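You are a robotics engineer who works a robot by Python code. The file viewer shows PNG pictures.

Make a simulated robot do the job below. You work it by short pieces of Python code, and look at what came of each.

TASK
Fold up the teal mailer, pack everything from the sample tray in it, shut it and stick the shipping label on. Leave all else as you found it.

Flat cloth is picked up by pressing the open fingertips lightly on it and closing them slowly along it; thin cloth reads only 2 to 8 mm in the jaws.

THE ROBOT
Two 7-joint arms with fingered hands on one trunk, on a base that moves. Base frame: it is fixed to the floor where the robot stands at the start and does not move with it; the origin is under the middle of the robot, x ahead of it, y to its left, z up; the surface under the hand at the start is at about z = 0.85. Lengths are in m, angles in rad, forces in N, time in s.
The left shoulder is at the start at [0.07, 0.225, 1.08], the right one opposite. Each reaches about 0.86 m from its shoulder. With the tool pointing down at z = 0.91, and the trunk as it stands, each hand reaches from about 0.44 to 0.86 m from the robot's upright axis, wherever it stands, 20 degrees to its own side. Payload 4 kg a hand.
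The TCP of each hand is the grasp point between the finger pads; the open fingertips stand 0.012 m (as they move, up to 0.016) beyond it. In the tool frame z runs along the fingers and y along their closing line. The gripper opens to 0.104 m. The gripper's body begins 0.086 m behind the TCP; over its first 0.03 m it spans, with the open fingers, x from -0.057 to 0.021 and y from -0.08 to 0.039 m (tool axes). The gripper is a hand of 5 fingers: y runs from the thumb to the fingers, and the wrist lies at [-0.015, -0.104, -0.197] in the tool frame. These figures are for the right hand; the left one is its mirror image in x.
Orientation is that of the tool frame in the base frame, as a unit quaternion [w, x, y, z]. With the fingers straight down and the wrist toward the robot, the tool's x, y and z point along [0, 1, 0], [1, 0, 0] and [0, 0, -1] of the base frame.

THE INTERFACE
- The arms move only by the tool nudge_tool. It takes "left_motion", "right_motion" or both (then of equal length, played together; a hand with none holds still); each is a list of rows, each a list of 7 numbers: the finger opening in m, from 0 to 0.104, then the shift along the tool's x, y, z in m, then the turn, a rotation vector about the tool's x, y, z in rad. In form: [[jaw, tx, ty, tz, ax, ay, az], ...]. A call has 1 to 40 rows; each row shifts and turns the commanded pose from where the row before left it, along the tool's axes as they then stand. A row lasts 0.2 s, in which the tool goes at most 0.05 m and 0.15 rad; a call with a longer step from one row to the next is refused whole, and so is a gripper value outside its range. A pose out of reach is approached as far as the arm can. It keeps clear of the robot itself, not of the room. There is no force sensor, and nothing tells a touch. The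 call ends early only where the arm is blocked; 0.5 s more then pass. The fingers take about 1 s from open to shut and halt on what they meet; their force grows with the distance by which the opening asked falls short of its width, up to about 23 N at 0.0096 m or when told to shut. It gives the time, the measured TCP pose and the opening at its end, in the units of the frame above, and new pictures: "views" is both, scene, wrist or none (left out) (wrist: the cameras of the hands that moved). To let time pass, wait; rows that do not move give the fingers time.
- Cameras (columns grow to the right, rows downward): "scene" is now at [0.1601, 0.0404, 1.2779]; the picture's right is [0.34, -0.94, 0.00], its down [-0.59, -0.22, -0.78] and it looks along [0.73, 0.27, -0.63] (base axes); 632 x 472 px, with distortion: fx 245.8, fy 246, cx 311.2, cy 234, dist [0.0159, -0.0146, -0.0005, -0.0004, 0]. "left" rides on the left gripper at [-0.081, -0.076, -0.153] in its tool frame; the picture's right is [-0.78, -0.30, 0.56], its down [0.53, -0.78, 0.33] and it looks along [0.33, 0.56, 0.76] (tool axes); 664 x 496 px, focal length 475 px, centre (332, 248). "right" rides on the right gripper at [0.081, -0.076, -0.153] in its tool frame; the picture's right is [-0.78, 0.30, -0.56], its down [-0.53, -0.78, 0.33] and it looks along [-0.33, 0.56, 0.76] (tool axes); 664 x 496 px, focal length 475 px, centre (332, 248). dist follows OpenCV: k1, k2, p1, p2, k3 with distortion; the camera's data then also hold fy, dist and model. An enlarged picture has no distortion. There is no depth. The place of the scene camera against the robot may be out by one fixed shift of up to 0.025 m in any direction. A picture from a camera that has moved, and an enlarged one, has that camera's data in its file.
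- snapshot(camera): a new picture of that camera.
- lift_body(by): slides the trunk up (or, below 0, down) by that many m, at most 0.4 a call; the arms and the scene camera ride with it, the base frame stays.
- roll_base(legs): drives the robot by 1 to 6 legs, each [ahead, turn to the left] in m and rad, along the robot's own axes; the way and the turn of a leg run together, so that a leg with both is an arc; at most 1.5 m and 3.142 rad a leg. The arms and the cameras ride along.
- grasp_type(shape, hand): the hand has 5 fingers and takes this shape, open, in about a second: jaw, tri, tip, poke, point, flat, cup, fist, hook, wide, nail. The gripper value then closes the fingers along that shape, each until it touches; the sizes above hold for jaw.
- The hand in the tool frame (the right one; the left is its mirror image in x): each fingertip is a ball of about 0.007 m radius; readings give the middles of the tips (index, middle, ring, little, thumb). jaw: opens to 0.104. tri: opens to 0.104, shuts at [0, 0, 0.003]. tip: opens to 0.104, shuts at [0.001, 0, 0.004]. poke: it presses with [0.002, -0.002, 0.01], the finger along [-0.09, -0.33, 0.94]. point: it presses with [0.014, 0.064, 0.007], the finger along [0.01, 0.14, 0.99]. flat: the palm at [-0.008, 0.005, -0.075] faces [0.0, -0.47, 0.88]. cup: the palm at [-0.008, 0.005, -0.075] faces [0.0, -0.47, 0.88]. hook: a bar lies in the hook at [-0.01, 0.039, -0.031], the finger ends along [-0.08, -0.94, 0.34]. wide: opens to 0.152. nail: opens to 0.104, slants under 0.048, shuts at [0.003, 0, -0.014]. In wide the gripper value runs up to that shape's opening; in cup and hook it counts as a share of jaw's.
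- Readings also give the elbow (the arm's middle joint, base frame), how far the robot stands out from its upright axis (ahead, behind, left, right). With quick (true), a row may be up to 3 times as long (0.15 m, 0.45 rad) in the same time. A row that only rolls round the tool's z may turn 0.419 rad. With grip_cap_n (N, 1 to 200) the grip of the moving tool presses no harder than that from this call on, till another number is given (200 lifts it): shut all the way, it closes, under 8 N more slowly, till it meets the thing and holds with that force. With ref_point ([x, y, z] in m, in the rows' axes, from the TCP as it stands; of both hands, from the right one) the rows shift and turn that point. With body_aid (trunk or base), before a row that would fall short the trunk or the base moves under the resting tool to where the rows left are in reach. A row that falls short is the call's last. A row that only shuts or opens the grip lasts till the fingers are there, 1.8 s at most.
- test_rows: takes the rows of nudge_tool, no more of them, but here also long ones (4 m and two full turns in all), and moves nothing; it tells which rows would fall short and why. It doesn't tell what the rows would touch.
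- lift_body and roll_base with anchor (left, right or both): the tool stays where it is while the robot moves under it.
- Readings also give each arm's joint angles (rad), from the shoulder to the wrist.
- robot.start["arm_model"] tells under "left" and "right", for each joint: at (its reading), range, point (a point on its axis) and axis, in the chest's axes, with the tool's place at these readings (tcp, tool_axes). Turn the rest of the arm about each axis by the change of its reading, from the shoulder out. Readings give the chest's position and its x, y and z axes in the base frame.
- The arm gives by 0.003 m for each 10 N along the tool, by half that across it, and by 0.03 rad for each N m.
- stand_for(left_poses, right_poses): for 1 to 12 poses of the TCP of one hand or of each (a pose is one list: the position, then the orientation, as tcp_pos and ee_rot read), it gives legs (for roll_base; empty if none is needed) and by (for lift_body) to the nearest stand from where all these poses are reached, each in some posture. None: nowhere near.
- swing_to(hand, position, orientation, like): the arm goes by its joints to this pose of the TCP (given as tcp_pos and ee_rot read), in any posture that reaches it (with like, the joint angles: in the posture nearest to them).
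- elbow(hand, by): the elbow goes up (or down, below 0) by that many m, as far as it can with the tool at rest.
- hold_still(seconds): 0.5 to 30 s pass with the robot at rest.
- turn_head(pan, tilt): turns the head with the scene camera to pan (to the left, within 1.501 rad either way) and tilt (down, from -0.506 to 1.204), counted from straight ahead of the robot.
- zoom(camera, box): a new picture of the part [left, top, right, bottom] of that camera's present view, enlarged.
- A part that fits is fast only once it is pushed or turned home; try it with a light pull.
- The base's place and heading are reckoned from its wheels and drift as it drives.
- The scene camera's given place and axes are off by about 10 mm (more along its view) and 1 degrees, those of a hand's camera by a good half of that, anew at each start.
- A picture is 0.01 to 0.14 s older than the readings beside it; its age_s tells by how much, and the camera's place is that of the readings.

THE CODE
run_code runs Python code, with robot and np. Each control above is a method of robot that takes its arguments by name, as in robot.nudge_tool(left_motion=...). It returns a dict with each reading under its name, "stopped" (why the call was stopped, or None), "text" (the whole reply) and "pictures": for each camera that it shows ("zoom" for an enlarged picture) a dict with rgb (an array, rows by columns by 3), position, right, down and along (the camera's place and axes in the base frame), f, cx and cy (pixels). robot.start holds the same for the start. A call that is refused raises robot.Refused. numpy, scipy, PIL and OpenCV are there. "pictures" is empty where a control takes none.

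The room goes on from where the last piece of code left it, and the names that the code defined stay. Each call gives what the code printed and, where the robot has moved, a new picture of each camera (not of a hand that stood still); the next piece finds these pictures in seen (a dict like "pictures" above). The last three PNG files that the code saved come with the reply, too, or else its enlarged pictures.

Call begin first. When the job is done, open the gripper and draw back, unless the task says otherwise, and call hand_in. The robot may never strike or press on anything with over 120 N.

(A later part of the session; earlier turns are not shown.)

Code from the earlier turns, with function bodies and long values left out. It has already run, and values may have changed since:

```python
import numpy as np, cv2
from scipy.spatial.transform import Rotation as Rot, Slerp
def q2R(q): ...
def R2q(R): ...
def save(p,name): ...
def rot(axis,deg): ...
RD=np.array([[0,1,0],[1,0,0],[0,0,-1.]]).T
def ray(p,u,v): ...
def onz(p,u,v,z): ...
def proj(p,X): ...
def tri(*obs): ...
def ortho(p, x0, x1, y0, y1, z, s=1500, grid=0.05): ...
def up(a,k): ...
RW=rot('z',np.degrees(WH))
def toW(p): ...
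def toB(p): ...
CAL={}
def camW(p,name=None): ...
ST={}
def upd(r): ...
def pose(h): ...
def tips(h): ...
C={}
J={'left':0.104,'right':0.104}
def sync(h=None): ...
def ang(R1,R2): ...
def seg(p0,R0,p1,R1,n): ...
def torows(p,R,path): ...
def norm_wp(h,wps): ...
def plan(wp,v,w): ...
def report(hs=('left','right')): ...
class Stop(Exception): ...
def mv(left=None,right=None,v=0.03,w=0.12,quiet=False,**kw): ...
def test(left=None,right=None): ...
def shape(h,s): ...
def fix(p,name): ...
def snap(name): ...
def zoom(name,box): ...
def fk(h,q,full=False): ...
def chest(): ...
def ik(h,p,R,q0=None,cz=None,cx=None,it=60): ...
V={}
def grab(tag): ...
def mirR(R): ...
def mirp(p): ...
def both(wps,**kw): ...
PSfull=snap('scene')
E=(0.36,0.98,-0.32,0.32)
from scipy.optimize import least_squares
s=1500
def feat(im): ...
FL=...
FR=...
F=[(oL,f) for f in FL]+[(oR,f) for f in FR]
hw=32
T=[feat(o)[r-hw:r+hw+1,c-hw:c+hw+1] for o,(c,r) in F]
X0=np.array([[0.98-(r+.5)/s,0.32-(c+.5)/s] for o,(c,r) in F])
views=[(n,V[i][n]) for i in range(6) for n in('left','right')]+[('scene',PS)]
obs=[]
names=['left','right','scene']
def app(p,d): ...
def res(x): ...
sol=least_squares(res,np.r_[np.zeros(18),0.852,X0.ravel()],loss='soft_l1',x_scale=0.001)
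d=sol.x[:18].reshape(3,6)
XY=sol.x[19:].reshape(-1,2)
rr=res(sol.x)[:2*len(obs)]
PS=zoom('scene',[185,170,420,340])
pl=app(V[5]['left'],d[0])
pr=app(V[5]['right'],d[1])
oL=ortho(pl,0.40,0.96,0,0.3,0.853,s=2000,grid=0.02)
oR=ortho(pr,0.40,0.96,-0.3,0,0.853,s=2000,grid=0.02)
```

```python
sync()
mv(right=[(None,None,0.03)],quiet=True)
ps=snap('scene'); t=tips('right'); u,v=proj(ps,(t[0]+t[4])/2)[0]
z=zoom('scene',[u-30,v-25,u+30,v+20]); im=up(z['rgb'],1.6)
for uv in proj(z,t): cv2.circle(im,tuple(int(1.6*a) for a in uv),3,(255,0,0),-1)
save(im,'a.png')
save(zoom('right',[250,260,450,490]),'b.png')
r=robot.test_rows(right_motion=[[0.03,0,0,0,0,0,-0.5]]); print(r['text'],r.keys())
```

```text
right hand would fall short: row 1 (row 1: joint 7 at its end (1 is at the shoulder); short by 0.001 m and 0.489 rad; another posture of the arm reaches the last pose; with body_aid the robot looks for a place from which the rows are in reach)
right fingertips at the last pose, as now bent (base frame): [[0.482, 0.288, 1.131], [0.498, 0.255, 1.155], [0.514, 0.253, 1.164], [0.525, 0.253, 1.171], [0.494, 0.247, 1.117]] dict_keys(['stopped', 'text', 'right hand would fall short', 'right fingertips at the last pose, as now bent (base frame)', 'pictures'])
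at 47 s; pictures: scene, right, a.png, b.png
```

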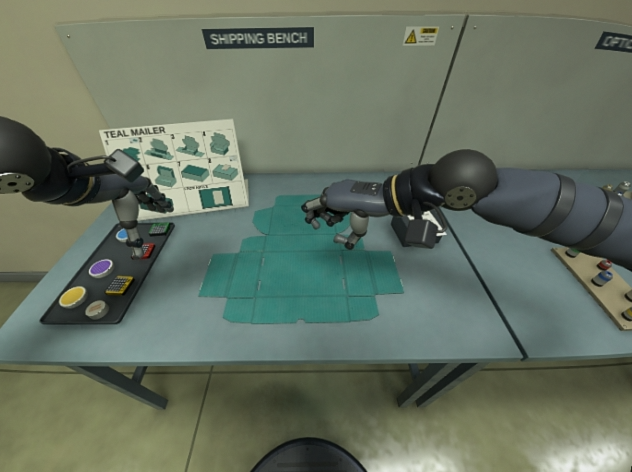

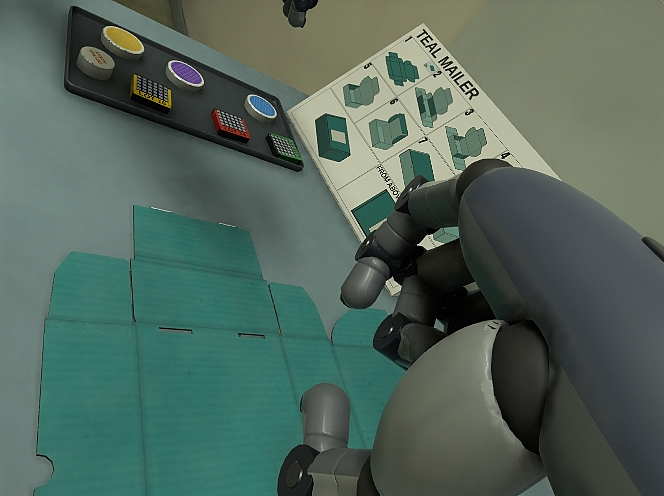

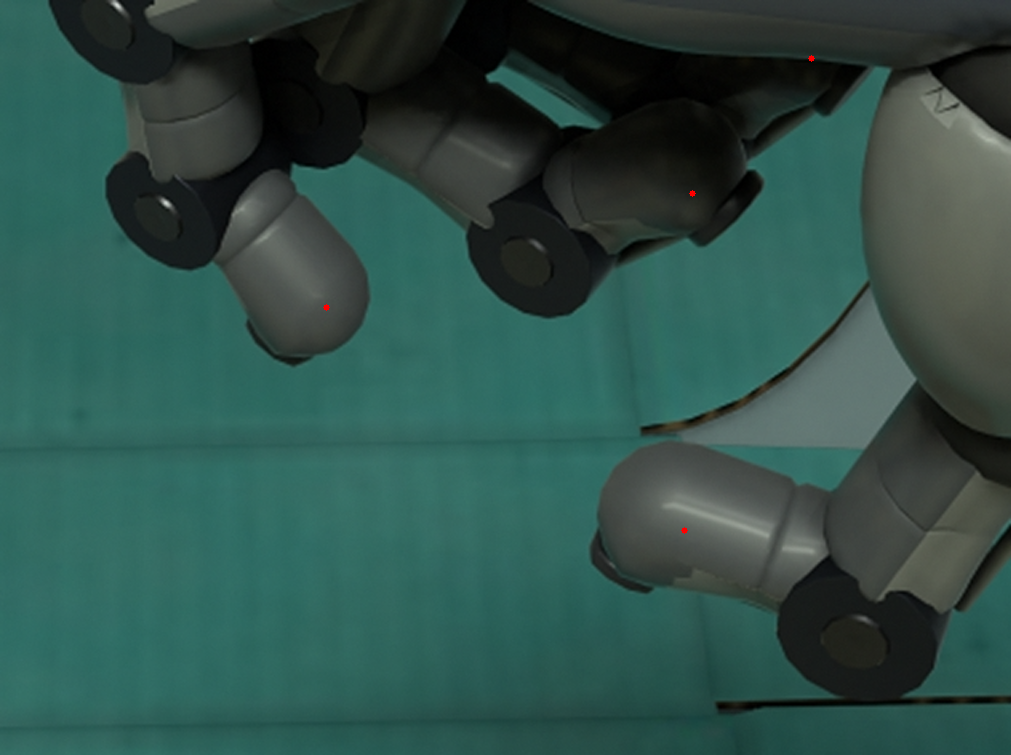

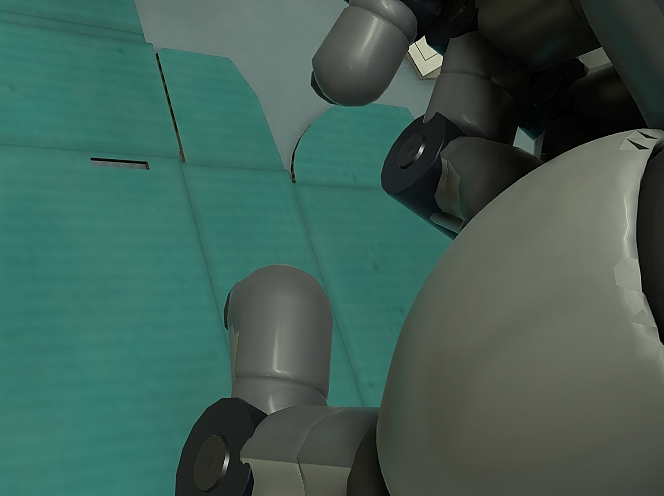

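```python
src4=r'''
KNOWN=set(robot.start.keys())
def mv(left=None,right=None,v=0.03,w=0.12,quiet=False,**kw):
    wp={h:x for h,x in (('left',left),('right',right)) if x is not None}
    path=plan(wp,v,w); n=len(next(iter(path.values())))
    for i in range(0,n,40):
        a={h+'_motion':torows(*C[h],path[h][i:i+40]) for h in path}
        r=upd(robot.nudge_tool(**a,**kw))
        for h in path:
            e=path[h][i:i+40][-1]; C[h]=(e[0],e[1]); J[h]=e[2]
        extra={k:r[k] for k in r if k not in KNOWN and 'allow a turn' not in k}
        if extra: print('EXTRA',extra)
        if r['stopped'] or any('short' in k for k in extra):
            print('STOPPED',r['stopped']); report(path.keys())
            for h in path: sync(h)
            raise Stop(r['stopped'])
    if not quiet: report(path.keys())
    return r
def swing(h,p,R,like=None):
    kw={} if like is None else {'like':[float(a) for a in like]}
    r=upd(robot.swing_to(hand=h,position=[float(a) for a in toB(p)],orientation=R2q(RW@R),**kw))
    C[h]=(np.array(p,float),R); print(r['stopped']); report([h]); return r
def look(X,half=60,name='scene',k=1.5):
    u,v=proj(snap(name),X)[0]
    W,H=(632,472) if name=='scene' else (664,496)
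    hh=half*0.75
    u=np.clip(u,half,W-half);v=np.clip(v,hh,H-hh)
    return zoom(name,[u-half,v-hh,u+half,v+hh])
def test(left=None,right=None):
    a={}
    for h,x in (('left',left),('right',right)):
        if x is not None: a[h+'_motion']=torows(*C[h],norm_wp(h,x))
    r=robot.test_rows(**a); return [l for l in r['text'].split('\n') if 'fingertips' not in l]
'''
open('h3.py','w').write(src4); exec(src4)
mv(right=[([0.48,-0.22,1.15],rot('z',30)@rot('y',-25)@RD)])
R=rot('z',30)@rot('y',-25)@RD
q,e=ik('right',[0.48,-0.22,1.15],R,q0=[1.3,1.1,-1.3,2.1,0.8,-0.7,0.9]);print(q,e)
swing('right',[0.48,-0.22,1.15],R,like=q)
```

```text
right tcp [ 0.4805 -0.2214  1.1499] err mm [ 0.5 -1.4 -0.1] rot err 0.2 open 0.0300 q [ 1.46  1.45 -1.25  2.35 -1.94  0.75 -2.57]
[ 1.4844  1.4451 -1.2674  2.3398  1.21   -0.7507  0.5719] 1.1784502855130437e-05
None
right tcp [ 0.4808 -0.2189  1.1505] err mm [0.8 1.1 0.5] rot err 0.1 open 0.0300 q [ 1.21  1.44 -1.    2.35  1.19 -0.77  0.56]
at 54 s; pictures: scene, right
```

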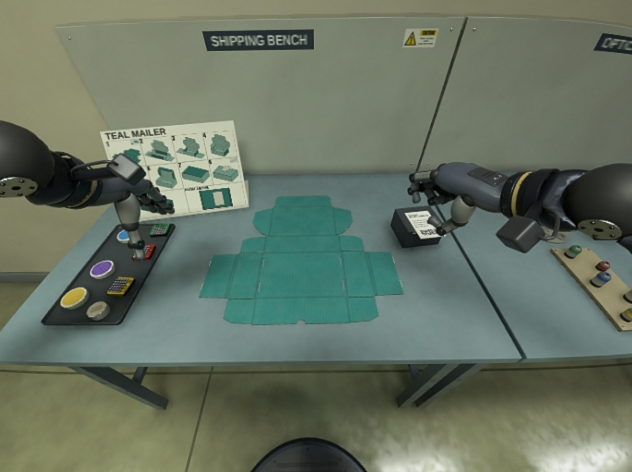

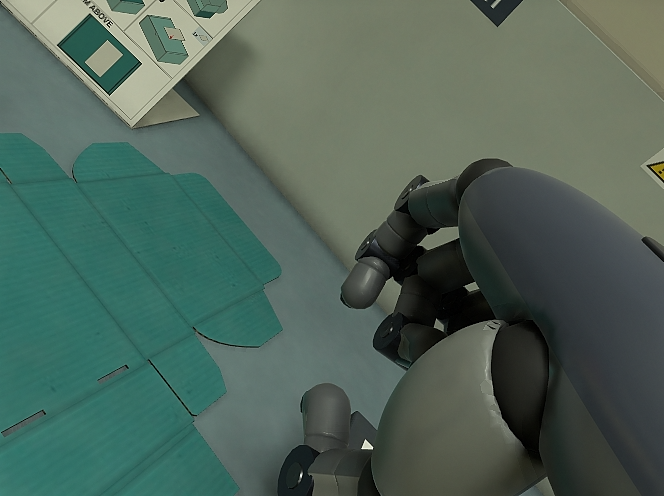

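```python
Rv=rot('z',90)@rot('x',0)@RD
Rv=rot('y',40)@Rv if False else rot('y',-40)@Rv
print(test(right=[([0.50,-0.02,1.15],Rv)]))
mv(right=[([0.50,-0.02,1.15],Rv)])
TIP={};ims=[]
for sname,js in (('jaw',(0.104,0.04,0.0)),('tip',(0.104,0.0)),('poke',(0.104,)),('point',(0.104,)),('flat',(0.104,0.05)),('hook',(0.104,)),('wide',(0.152,)),('nail',(0.048,))):
    shape('right',sname)
    for j in js:
        mv(right=[(None,None,j)],quiet=True); TIP[sname,j]=np.array(ST['right_fingertips']); print(sname,j,ST['right_fingertips'])
        z=look(pose('right')[0]+Rv@[0,0,-0.05],half=75); im=cv2.resize(z['rgb'],(400,300),interpolation=cv2.INTER_AREA); cv2.putText(im,'%s %.3f'%(sname,j),(5,20),0,.6,(255,255,0),1); ims.append(im)
save(np.vstack([np.hstack(ims[i:i+4]) for i in (0,4,8)]),'a.png')
```

```text
['every row is in reach']
right tcp [ 0.4982 -0.0198  1.1508] err mm [-1.8  0.2  0.8] rot err 0.3 open 0.0300 q [ 1.52  0.68 -1.21  2.15  1.18 -1.12 -0.28]
jaw 0.104 [[0.0059, 0.0594, 0.0031], [-0.0107, 0.0594, 0.004], [-0.0282, 0.0599, -0.0001], [-0.0434, 0.0554, -0.0179], [0.0006, -0.0591, 0.0017]]
jaw 0.04 [[0.0059, 0.0267, 0.0044], [-0.0119, 0.0271, 0.0036], [-0.027, 0.0276, -0.0002], [-0.0426, 0.0302, -0.0121], [-0.0001, -0.0275, 0.0031]]
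jaw 0.0 [[0.0061, 0.0028, 0.0037], [-0.011, 0.0015, 0.0032], [-0.0263, 0.0043, 0.0006], [-0.0438, 0.0057, -0.0124], [-0.0003, -0.0038, 0.002]]
tip 0.104 [[-0.0002, 0.0582, 0.0019], [-0.009, -0.004, -0.0471], [-0.0229, -0.0072, -0.0548], [-0.0363, -0.0079, -0.0609], [-0.0003, -0.059, 0.0025]]
tip 0.0 [[0.0023, 0.0054, 0.004], [-0.009, -0.004, -0.0471], [-0.0241, -0.0075, -0.0543], [-0.0363, -0.0084, -0.0612], [-0.0002, -0.0086, 0.0047]]
poke 0.104 [[0.0019, 0.0012, 0.003], [-0.009, -0.0037, -0.0465], [-0.0253, -0.0074, -0.0545], [-0.0374, -0.008, -0.0619], [0.0072, -0.0032, -0.041]]
point 0.104 [[0.0138, 0.0618, 0.0001], [-0.0095, -0.0077, -0.0569], [-0.0249, -0.0103, -0.0617], [-0.0369, -0.009, -0.0664], [0.0176, 0.0306, -0.0265]]
flat 0.104 [[0.0122, 0.0963, -0.0252], [-0.0115, 0.106, -0.0183], [-0.0333, 0.0974, -0.0237], [-0.0551, 0.0753, -0.0363], [0.041, 0.0576, -0.0469]]
flat 0.05 [[0.0122, 0.0963, -0.0252], [-0.0115, 0.106, -0.0183], [-0.0333, 0.0974, -0.0237], [-0.0544, 0.076, -0.036], [0.0399, 0.0574, -0.0472]]
hook 0.104 [[0.0076, 0.0333, -0.0157], [-0.01, 0.0369, -0.01], [-0.028, 0.0307, -0.0168], [-0.0466, 0.0219, -0.0301], [0.0487, 0.0479, -0.0423]]
wide 0.152 [[0.006, 0.0818, -0.0134], [-0.0107, 0.083, -0.0124], [-0.0259, 0.0831, -0.0168], [-0.0463, 0.0779, -0.0382], [0.0004, -0.0846, -0.0152]]
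nail 0.048 [[0.0, 0.0309, -0.0142], [-0.0087, -0.0046, -0.0472], [-0.0245, -0.0074, -0.0555], [-0.0363, -0.0076, -0.0624], [-0.0006, -0.0319, -0.0145]]
at 83 s; pictures: scene, right, a.png
```

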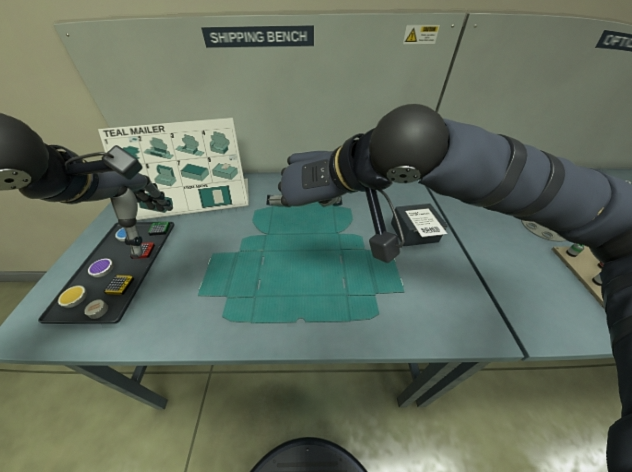

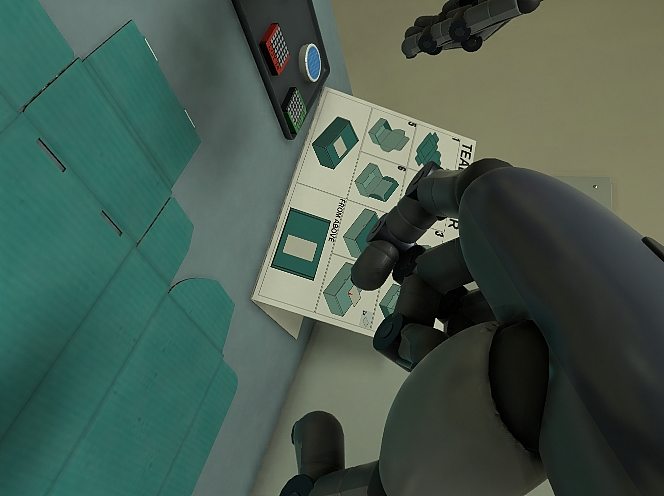

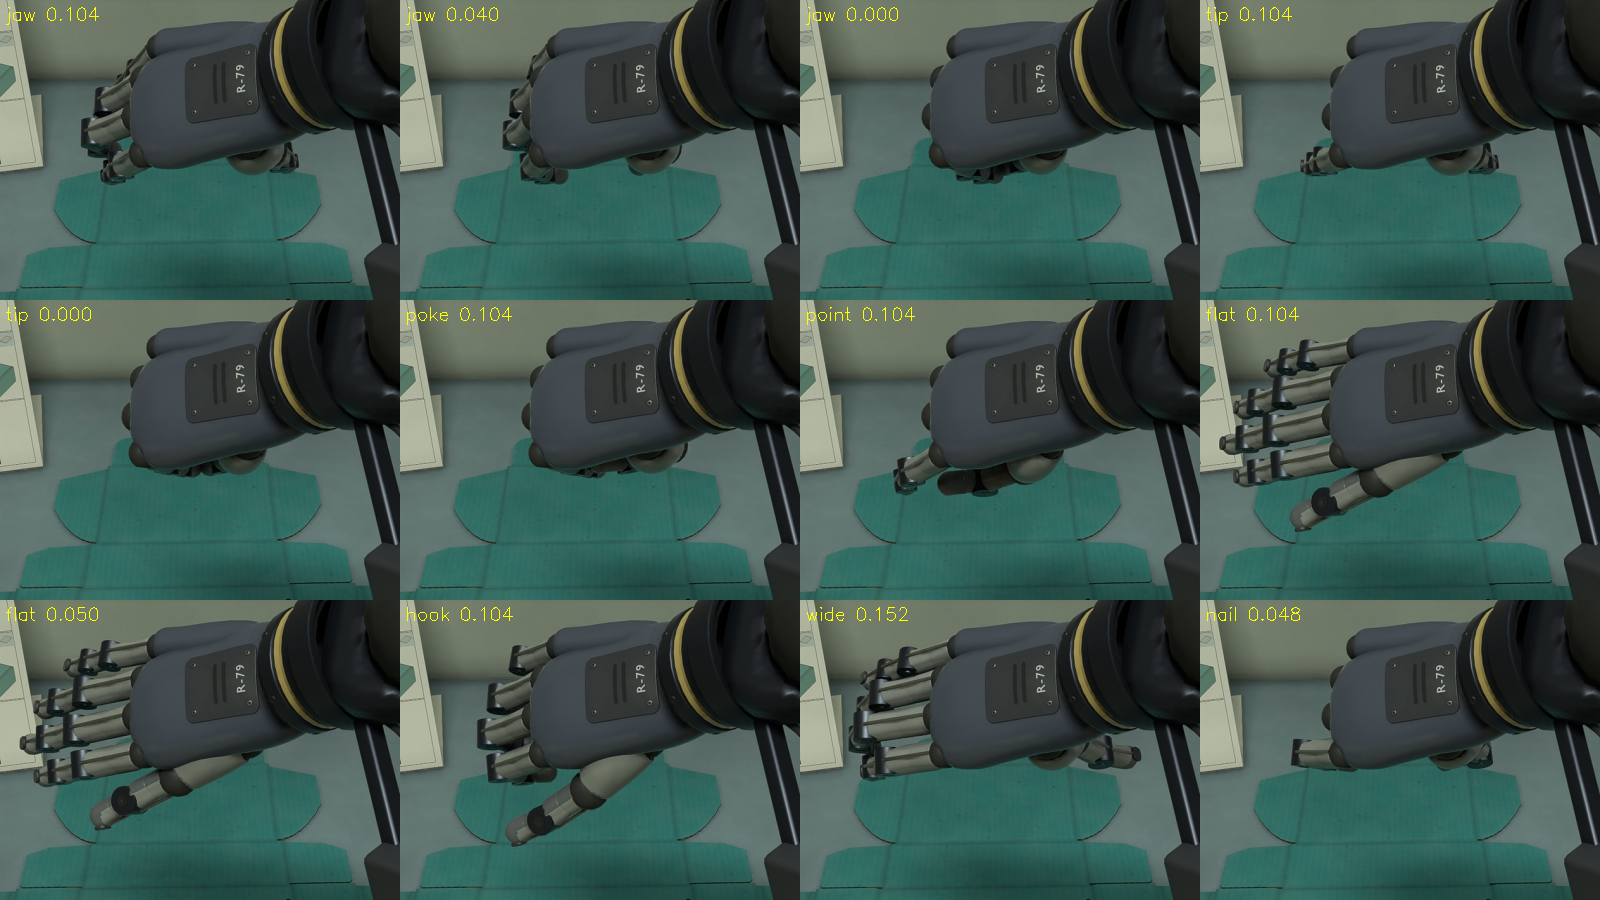

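```python
Rv=rot('y',30)@rot('z',90)@RD
print(test(right=[([0.42,-0.02,1.15],Rv)]))
mv(right=[([0.42,-0.02,1.15],Rv)])
def toolview(p,h,s=2500,x=0.0):
    P,R=pose(h); ys=np.arange(0.12,-0.13,-1/s); zs=np.arange(-0.17,0.03,1/s)
    Y,Z=np.meshgrid(ys,zs); X=np.stack([np.full_like(Y,x),Y,Z],-1).reshape(-1,3)@R.T+P-p['position']
    zc=X@p['along'];u=X@p['right']/zc*p['f']+p['cx'];v=X@p['down']/zc*p['f']+p['cy']
    im=cv2.remap(p['rgb'],u.reshape(Y.shape).astype('f4'),v.reshape(Y.shape).astype('f4'),cv2.INTER_CUBIC)
    for y in np.arange(-0.12,0.121,0.02):
        for z in np.arange(-0.16,0.021,0.02):
            cv2.drawMarker(im,(int((0.12-y)*s),int((z+0.17)*s)),(255,0,0) if abs(y)+abs(z)<1e-6 else (255,255,0),cv2.MARKER_CROSS,6,1)
    return im
ims=[]
for sname,js in (('nail',(0.048,0.02)),('jaw',(0.104,0.0)),('poke',(0.104,)),('point',(0.104,)),('flat',(0.104,)),('tip',(0.04,)),('wide',(0.152,))):
    shape('right',sname)
    for j in js:
        mv(right=[(None,None,j)],quiet=True)
        z=look(pose('right')[0]+Rv@[0,0,-0.06],half=135); im=toolview(z,'right',s=2000,x=0.005); cv2.putText(im,'%s %.3f'%(sname,j),(5,20),0,.6,(255,255,0),1); ims.append(im)
save(np.vstack([np.hstack(ims[i:i+3]) for i in (0,3,6)]),'a.png')
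```

```text
['every row is in reach']
right tcp [ 0.4205 -0.0193  1.1499] err mm [ 0.5  0.7 -0.1] rot err 0.2 open 0.0485 q [ 1.47  0.49 -1.15  1.57  2.18 -1.52 -0.23]
at 106 s; pictures: scene, right, a.png
```

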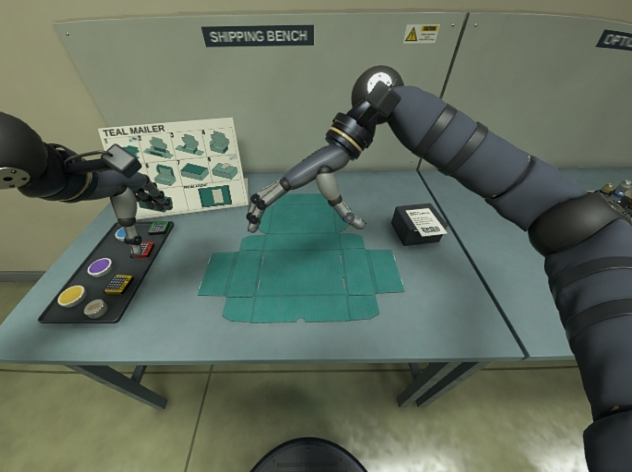

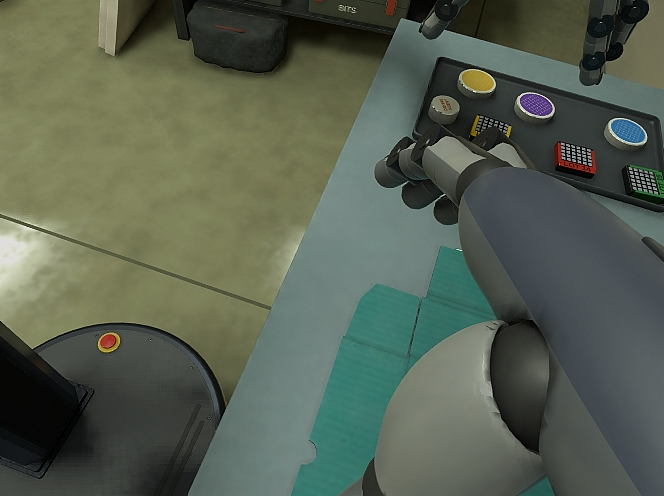

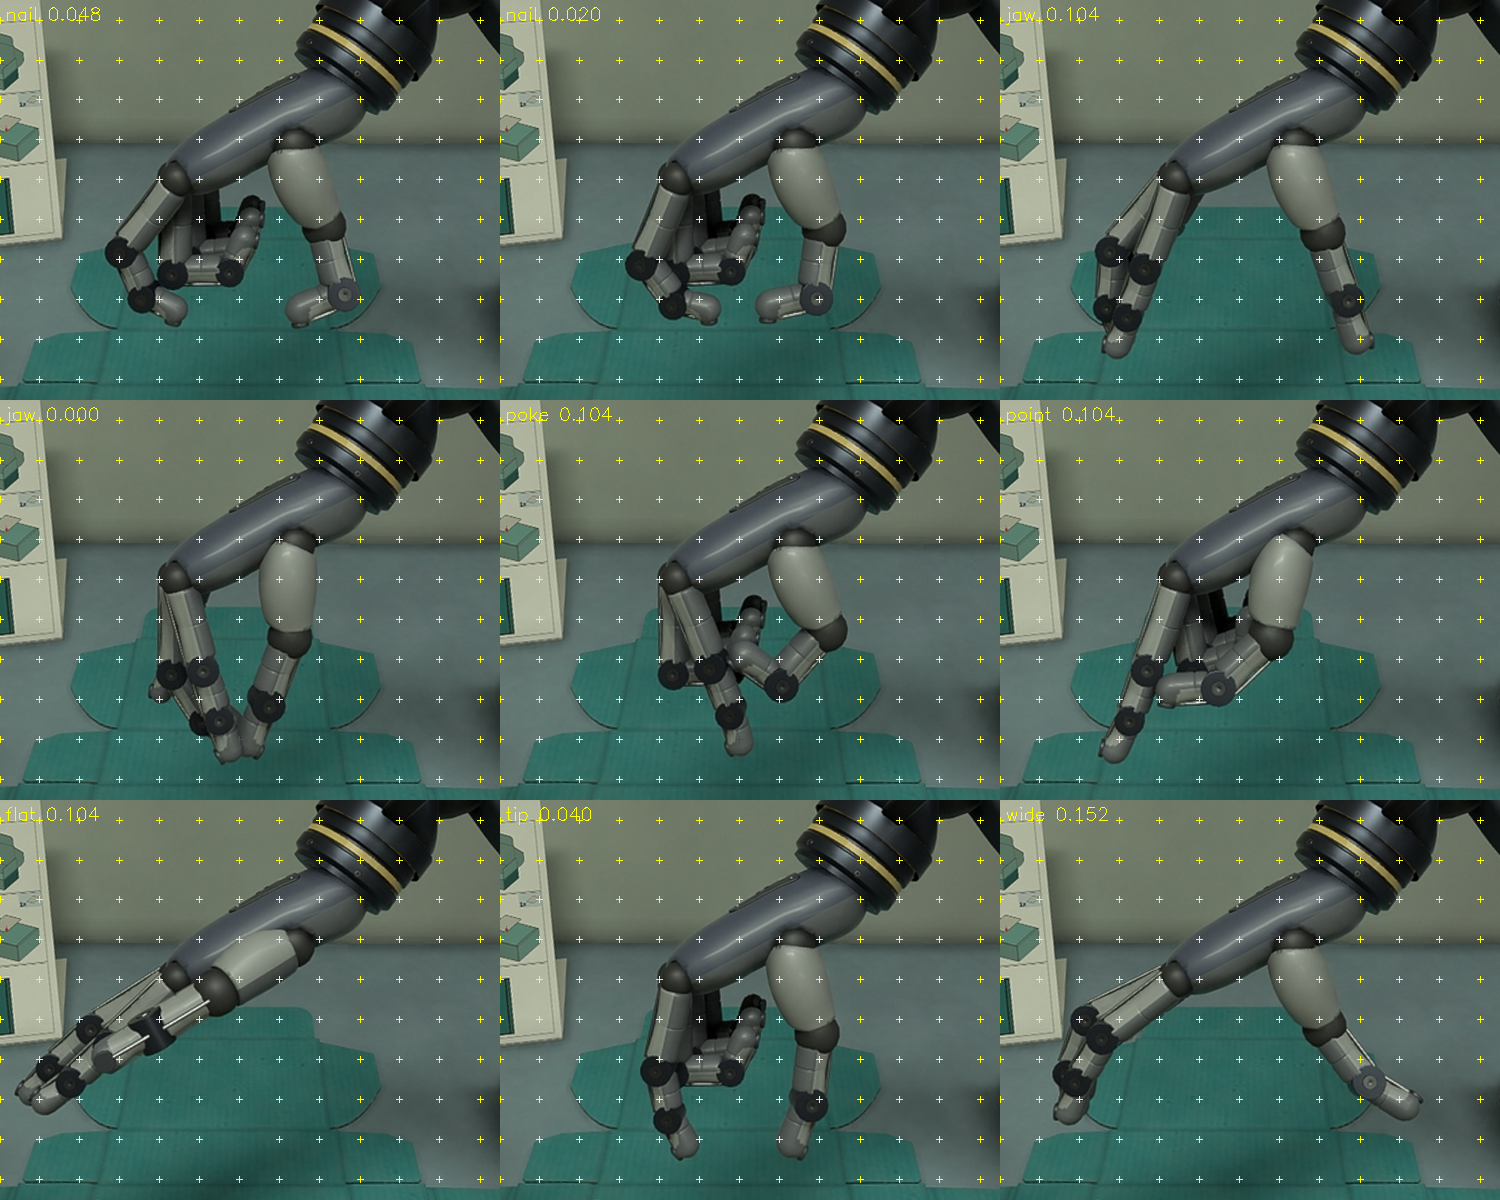

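```python
shape('right','nail')
Rn=rot('y',-8)@RD
mv(right=[([0.43,-0.12,1.05],Rn,0.048)])
RL=rot('z',-60)@RD
mv(left=[([0.58,0.07,1.05],RL,0.06),([0.60,0.06,0.885],RL)])
for z in (0.875,0.870,0.867,0.865,0.863,0.861):
    mv(left=[([0.60,0.06,z],RL)],quiet=True,v=0.01); print(z,pose('left')[0],tips('left')[:,2],np.array(ST['left_fingertips'])[[0,1,4]].ravel())
```

```text
right tcp [ 0.4298 -0.1192  1.0501] err mm [-0.2  0.8  0.1] rot err 0.3 open 0.0482 q [ 1.5   0.79 -1.5   2.48  0.78 -1.69  1.63]
left tcp [0.5995 0.0618 0.8868] err mm [-0.5  1.8  1.8] rot err 0.3 open 0.0592 q [ 1.22  0.54 -1.47  1.4   1.44 -0.8  -0.26]
0.875 [0.5993 0.0627 0.8766] [0.8732 0.8729 0.877  0.8891 0.8736] [-0.0066  0.0374  0.0034  0.0105  0.0372  0.0038  0.0004 -0.0367  0.003 ]
0.87 [0.5993 0.0609 0.8703] [0.8668 0.8665 0.8706 0.8826 0.8674] [-0.0066  0.0374  0.0034  0.0105  0.0372  0.0038  0.0004 -0.0367  0.003 ]
0.867 [0.5997 0.0613 0.8674] [0.864  0.8637 0.8679 0.88   0.8644] [-0.0066  0.0374  0.0034  0.0105  0.0372  0.0038  0.0004 -0.0367  0.003 ]
0.865 [0.601  0.0608 0.8648] [0.8614 0.8611 0.8652 0.8773 0.8617] [-0.0066  0.0374  0.0034  0.0105  0.0372  0.0038  0.0004 -0.0367  0.003 ]
0.863 [0.6011 0.0606 0.8647] [0.8614 0.8611 0.8652 0.8773 0.8616] [-0.0066  0.0374  0.0034  0.0105  0.0372  0.0038  0.0004 -0.0367  0.003 ]
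0.861 [0.6012 0.0604 0.8645] [0.8606 0.8609 0.8651 0.8772 0.8615] [-0.006   0.0356  0.004   0.0105  0.0372  0.0038 -0.0005 -0.0383  0.0028]
at 117 s; pictures: scene, right, left
```

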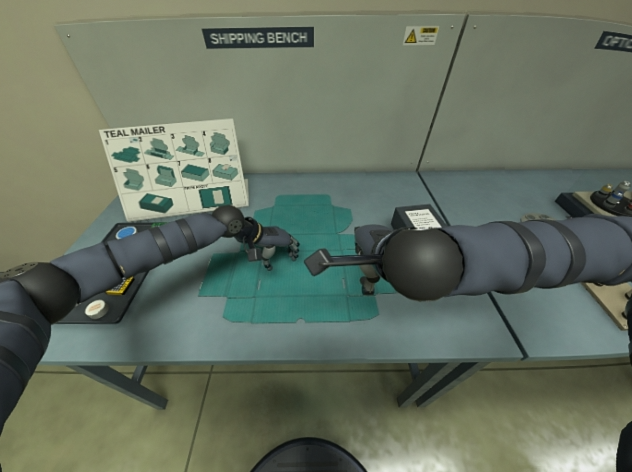

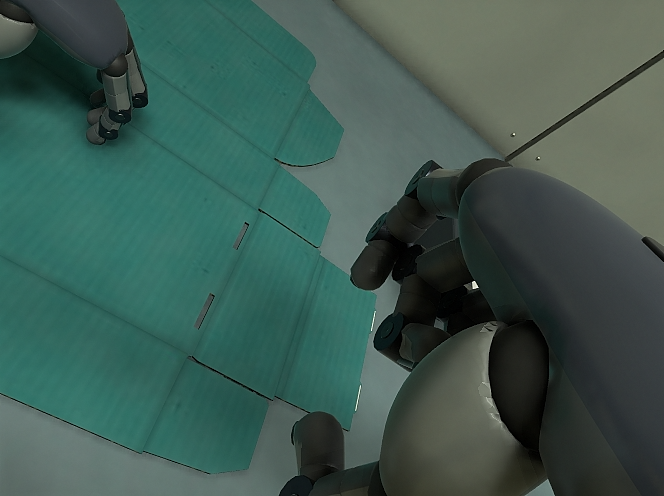

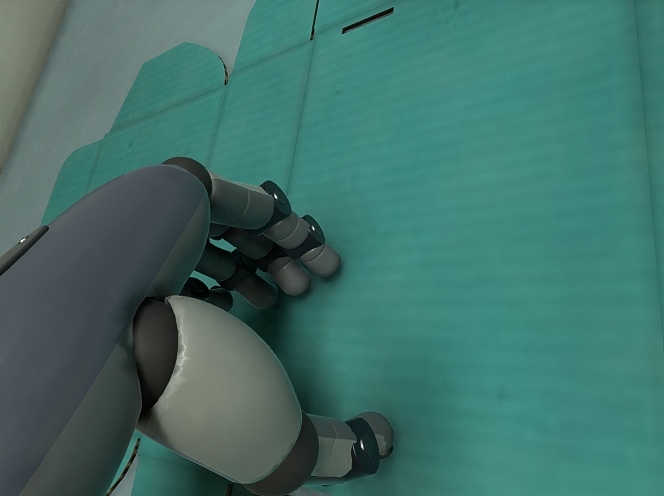

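```python
TH=np.array([0,-0.0319,-0.0145]); IX=np.array([0,0.0309,-0.0142])
def at(pt,R,off): return np.array(pt,float)-R@off
print(test(right=[(at([0.400,-0.06,0.90],Rn,TH),Rn),(at([0.400,-0.06,0.86],Rn,TH),Rn)]))
mv(right=[(at([0.400,-0.06,0.90],Rn,TH),Rn),(at([0.400,-0.06,0.872],Rn,TH),Rn)])
for z in (0.866,0.863,0.861,0.859,0.857):
    mv(right=[(at([0.400,-0.06,z],Rn,TH),Rn)],quiet=True,v=0.01); print(z,tips('right')[[4,0]].ravel(),np.array(ST['right_fingertips'])[[0,4]].ravel())
save(look([0.41,-0.06,0.86],half=130,name='right'),'a.png')
save(look([0.41,-0.06,0.86],half=130,name='left'),'b.png')
```

```text
['every row is in reach']
right tcp [ 0.4348 -0.0598  0.8615] err mm [ 1.2  0.2 -0.6] rot err 0.2 open 0.0482 q [ 1.14  0.54 -1.83  2.17  0.22 -1.56  1.8 ]
0.866 [ 0.399  -0.0587  0.8652  0.4627 -0.0601  0.8737] [ 0.0006  0.0318 -0.0138  0.0018 -0.0324 -0.0141]
0.863 [ 0.4002 -0.0577  0.8625  0.4638 -0.059   0.871 ] [ 0.0006  0.0318 -0.0138  0.0018 -0.0324 -0.0141]
0.861 [ 0.3997 -0.0575  0.8615  0.4634 -0.0588  0.87  ] [ 0.0006  0.0318 -0.0138  0.0018 -0.0324 -0.0141]
0.859 [ 0.3995 -0.0584  0.8594  0.4631 -0.0598  0.8679] [ 0.0006  0.0318 -0.0138  0.0018 -0.0324 -0.0141]
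0.857 [ 0.4006 -0.0581  0.8576  0.4642 -0.0594  0.8661] [ 0.0006  0.0318 -0.0138  0.0018 -0.0324 -0.0141]
at 122 s; pictures: scene, right, left, a.png, b.png
```

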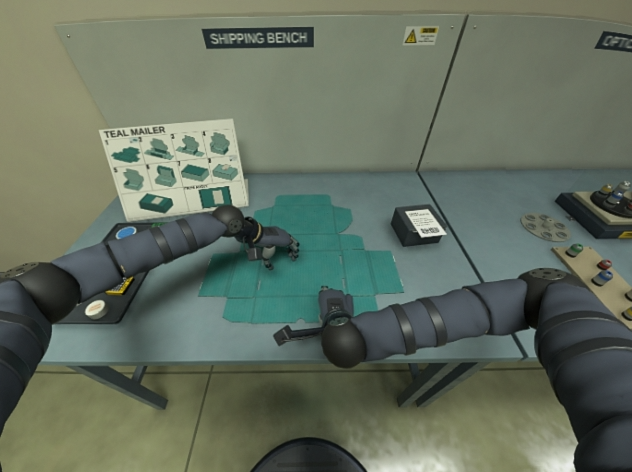

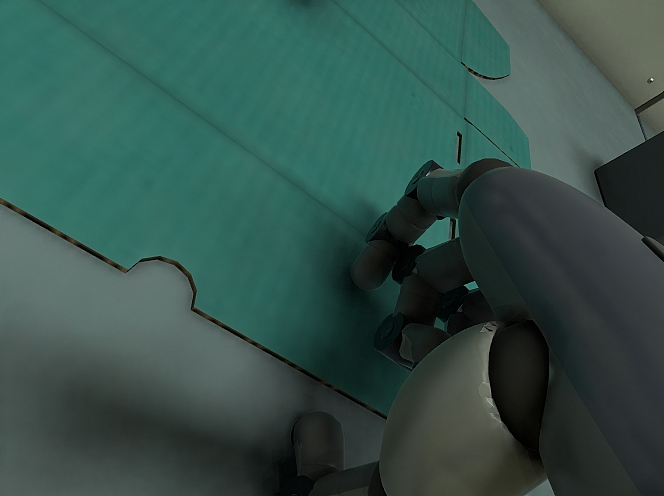

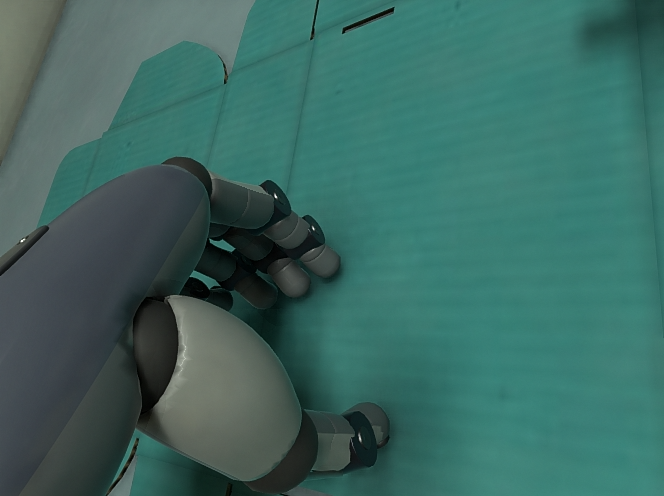

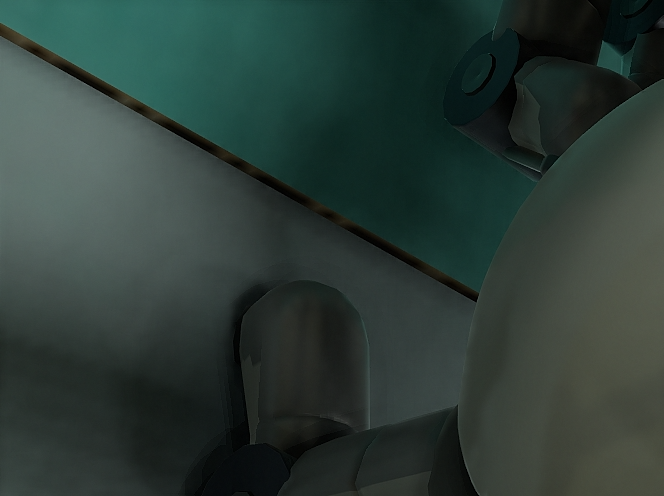

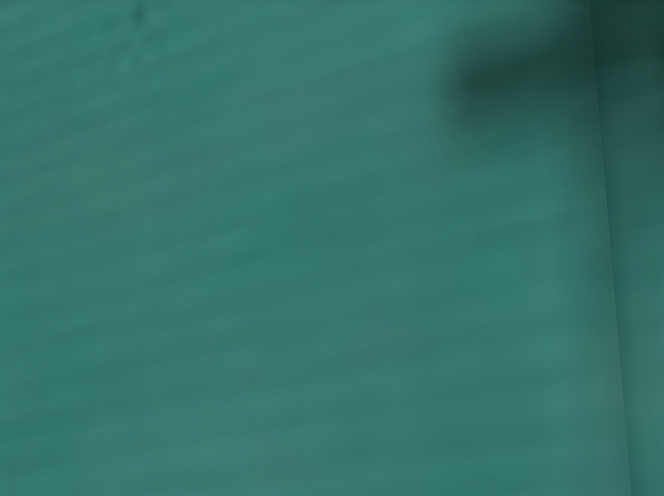

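```python
for z in (0.855,0.853):
    mv(right=[(at([0.400,-0.06,z],Rn,TH),Rn)],quiet=True,v=0.01); print(z,tips('right')[[4,0]].ravel(),np.array(ST['right_fingertips'])[[0,4]].ravel())
ims=[]
for x in (0.408,0.412,0.416,0.420):
    mv(right=[(at([x,-0.06,0.855],Rn,TH),Rn)],quiet=True,v=0.002); print(x,tips('right')[[4,0]].ravel(),np.array(ST['right_fingertips'])[[0,4]].ravel())
    ims.append(zoom('right',[200,320,420,490])['rgb'])
save(np.vstack([np.hstack(ims[:2]),np.hstack(ims[2:])]),'a.png'); print(ST['left_fingertips']); report()
```

```text
0.855 [ 0.4006 -0.0597  0.8572  0.4641 -0.0591  0.8657] [ 0.0006  0.0318 -0.0138 -0.0003 -0.0323 -0.0138]
0.853 [ 0.399  -0.0598  0.8593  0.4617 -0.0591  0.8663] [ 0.0006  0.0318 -0.0138 -0.0002 -0.0313 -0.015 ]
0.408 [ 0.4076 -0.0563  0.8565  0.4712 -0.059   0.8653] [ 0.0006  0.0318 -0.0138  0.0032 -0.0324 -0.0133]
0.412 [ 0.4111 -0.0584  0.8575  0.4743 -0.0593  0.8654] [ 0.0006  0.0318 -0.0138  0.0014 -0.0319 -0.0142]
0.416 [ 0.4142 -0.0594  0.8586  0.4773 -0.0583  0.8666] [ 0.0006  0.0318 -0.0138 -0.0005 -0.0318 -0.0141]
0.42 [ 0.4173 -0.0601  0.8578  0.4804 -0.0588  0.8657] [ 0.0006  0.0318 -0.0138 -0.0005 -0.0318 -0.0141]
[[-0.0058, 0.0369, 0.0037], [0.0107, 0.0367, 0.0041], [0.0268, 0.0381, -0.0002], [0.0421, 0.0392, -0.0122], [-0.0005, -0.036, 0.0031]]
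left tcp [0.6003 0.0611 0.8641] err mm [0.3 1.1 3.1] rot err 0.2 open 0.0576 q [ 1.18  0.52 -1.47  1.35  1.44 -0.78 -0.3 ]
right tcp [ 0.4507 -0.0595  0.8479] err mm [-3.   0.5  2.8] rot err 0.7 open 0.0481 q [ 1.14  0.54 -1.83  2.09  0.23 -1.48  1.78]
at 127 s; pictures: scene, right, a.png
```

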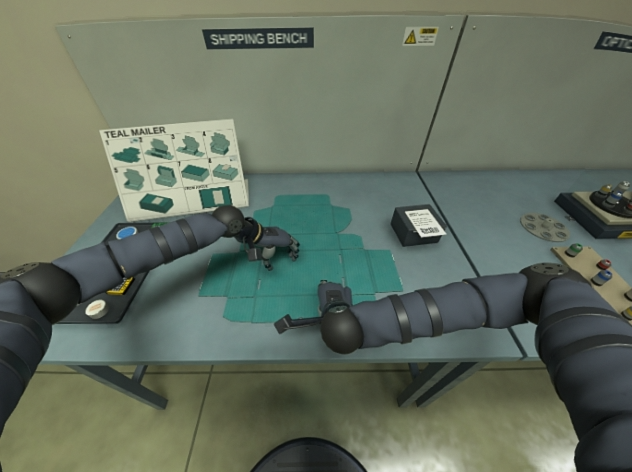

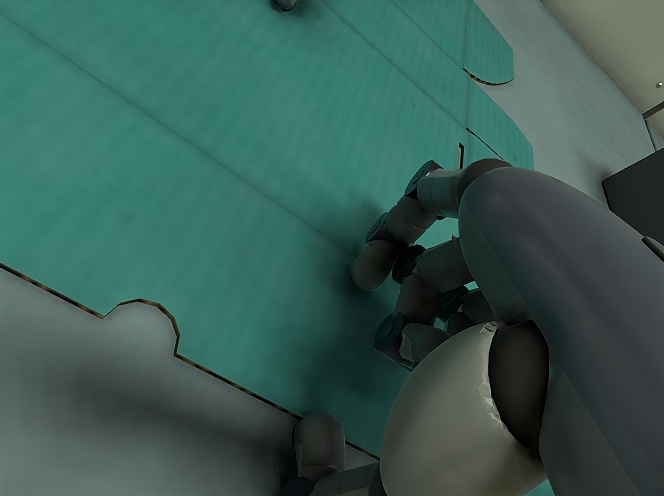

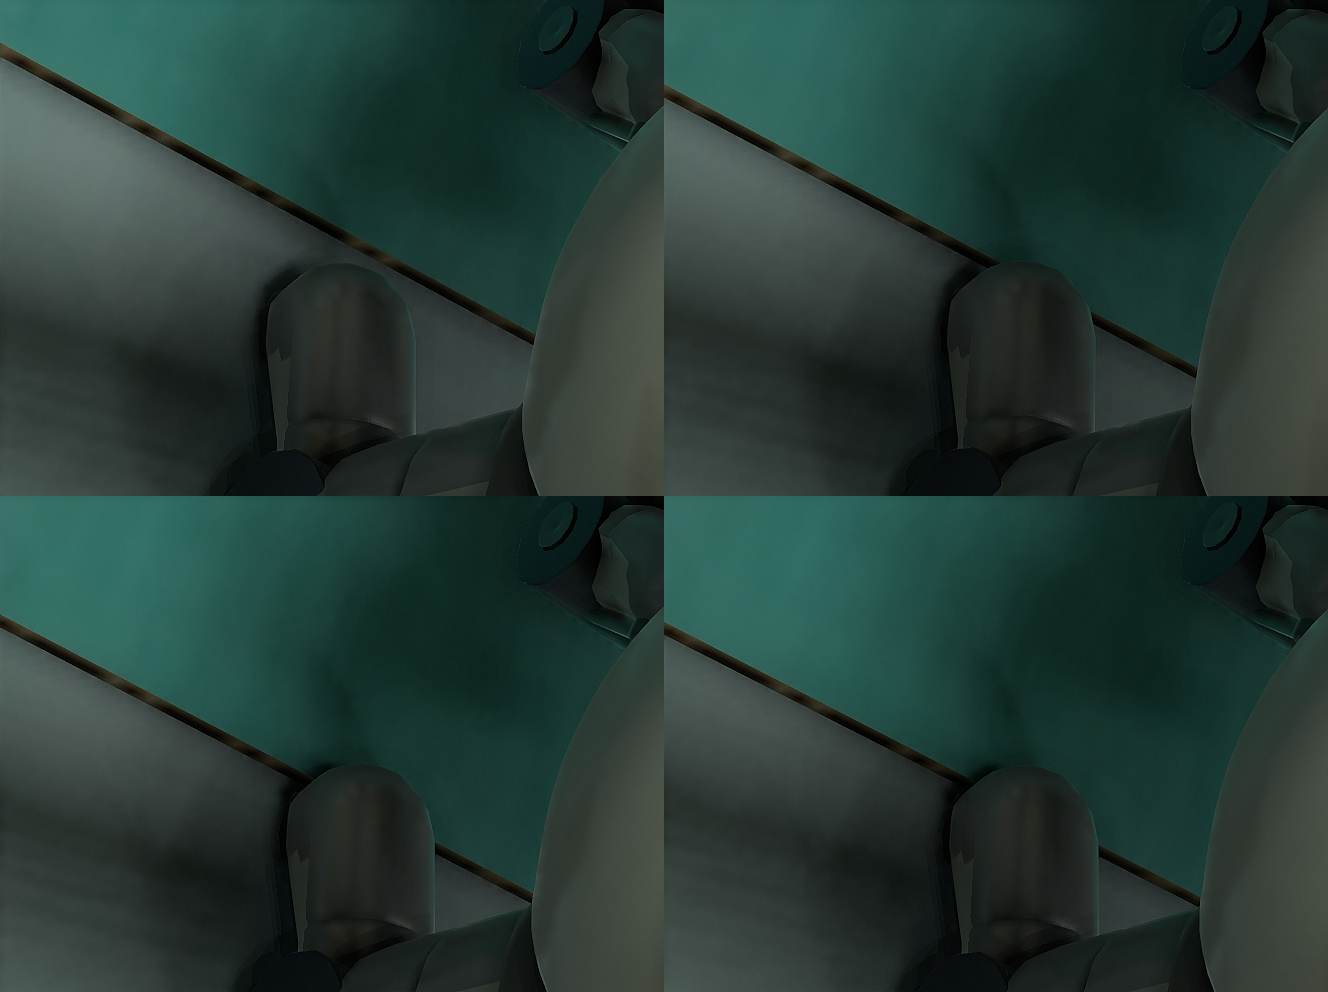

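```python
ims=[]
for x,z in ((0.419,0.860),(0.419,0.864),(0.420,0.870),(0.422,0.878)):
    mv(right=[(at([x,-0.06,z],Rn,TH),Rn)],quiet=True,v=0.002); print(x,tips('right')[[4,0]].ravel())
    ims.append(zoom('right',[140,270,440,490])['rgb'])
save(np.vstack([np.hstack(ims[:2]),np.hstack(ims[2:])]),'a.png')
```

```text
0.419 [ 0.4209 -0.0598  0.8612  0.4829 -0.0596  0.8675]
0.419 [ 0.419  -0.0602  0.8645  0.4825 -0.0609  0.8721]
0.42 [ 0.4192 -0.0587  0.8701  0.4827 -0.0594  0.8777]
0.422 [ 0.4228 -0.0582  0.8791  0.4863 -0.0589  0.8867]
at 132 s; pictures: scene, right, a.png
```

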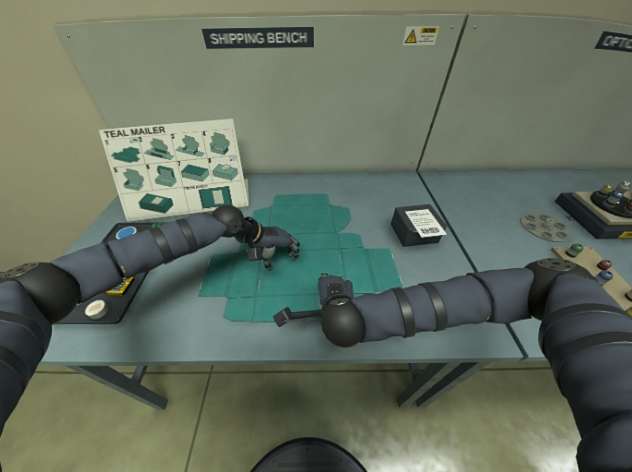

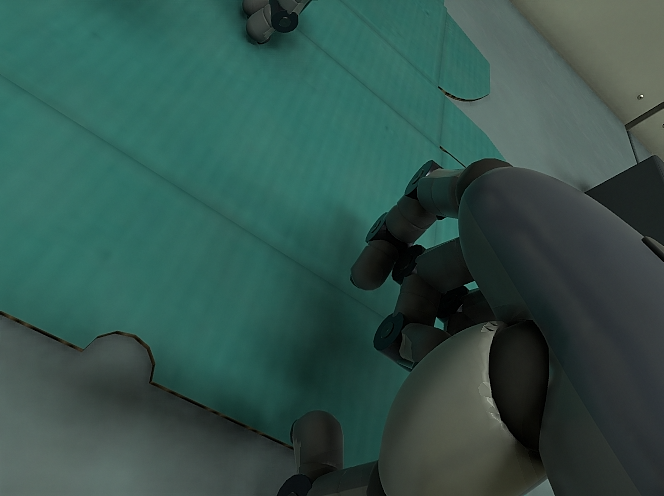

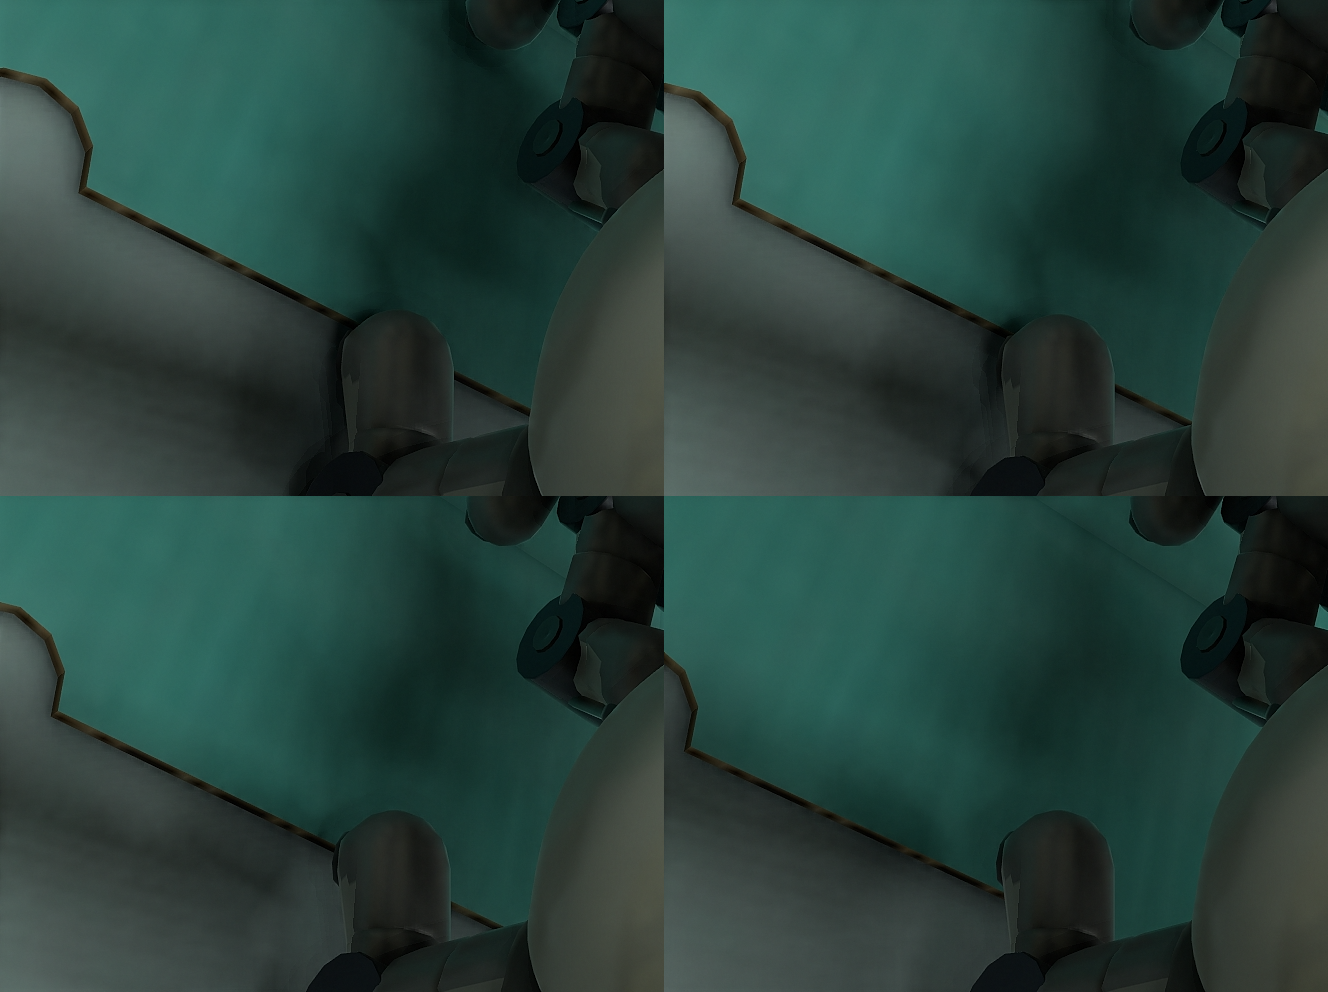

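```python
Rn=rot('y',-2.5)@RD
mv(right=[(at([0.400,-0.03,0.88],Rn,TH),Rn,0.054)]); print(ST['right_fingertips'])
TH2=np.array(ST['right_fingertips'][4])
for z in (0.866,0.863,0.861,0.859,0.857,0.855):
    mv(right=[(at([0.402,-0.03,z],Rn,TH2),Rn)],quiet=True,v=0.01); print(z,tips('right')[[4,0]].ravel(),np.array(ST['right_fingertips'])[[0,4]].ravel())
ims=[]
for x,z in ((0.410,0.856),(0.414,0.856),(0.418,0.856),(0.419,0.861),(0.419,0.866),(0.420,0.873)):
    mv(right=[(at([x,-0.03,z],Rn,TH2),Rn)],quiet=True,v=0.002); print(x,tips('right')[[4,0]].ravel())
    ims.append(cv2.resize(zoom('right',[170,330,390,495])['rgb'],None,fx=.75,fy=.75))
def gam(a,g=0.6): return (255*(a/255.)**g).astype('u1')
save(gam(np.vstack([np.hstack(ims[:3]),np.hstack(ims[3:])])),'a.png')
```

```text
right tcp [ 0.4328 -0.0309  0.8668] err mm [ 0.3 -0.9 -0.1] rot err 0.3 open 0.0539 q [ 1.16  0.45 -1.77  2.1   0.38 -1.58  1.76]
[[0.0004, 0.0338, -0.0084], [-0.0089, -0.004, -0.0475], [-0.0252, -0.0064, -0.0552], [-0.0368, -0.0087, -0.0622], [0.0002, -0.035, -0.0105]]
0.866 [ 0.4036 -0.03    0.8652  0.4724 -0.0299  0.8663] [ 0.0004  0.0338 -0.0084  0.0002 -0.035  -0.0105]
0.863 [ 0.4037 -0.0301  0.8628  0.4725 -0.0299  0.8639] [ 0.0004  0.0338 -0.0084  0.0002 -0.035  -0.0105]
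0.861 [ 0.4031 -0.0293  0.8608  0.4719 -0.0292  0.8619] [ 0.0004  0.0338 -0.0084  0.0002 -0.035  -0.0105]
0.859 [ 0.4039 -0.0299  0.8594  0.4727 -0.0298  0.8608] [ 0.0004  0.0338 -0.0084  0.0002 -0.035  -0.0105]
0.857 [ 0.4027 -0.0302  0.8606  0.4714 -0.0298  0.8617] [ 0.0002  0.0337 -0.0095 -0.0002 -0.035  -0.0115]
0.855 [ 0.4024 -0.0301  0.8603  0.4711 -0.0297  0.8614] [ 0.0002  0.0337 -0.0095 -0.0002 -0.035  -0.0115]
0.41 [ 0.4083 -0.0291  0.859   0.4773 -0.0287  0.8612]
0.414 [ 0.4116 -0.0277  0.8592  0.4822 -0.0272  0.861 ]
0.418 [ 0.4156 -0.0296  0.8588  0.4841 -0.0299  0.8602]
0.419 [ 0.418  -0.0303  0.8603  0.4894 -0.0307  0.8624]
0.419 [ 0.4189 -0.0303  0.8663  0.4885 -0.0299  0.8693]
0.42 [ 0.4199 -0.031   0.8734  0.4895 -0.0306  0.8764]
at 143 s; pictures: scene, right, a.png
```

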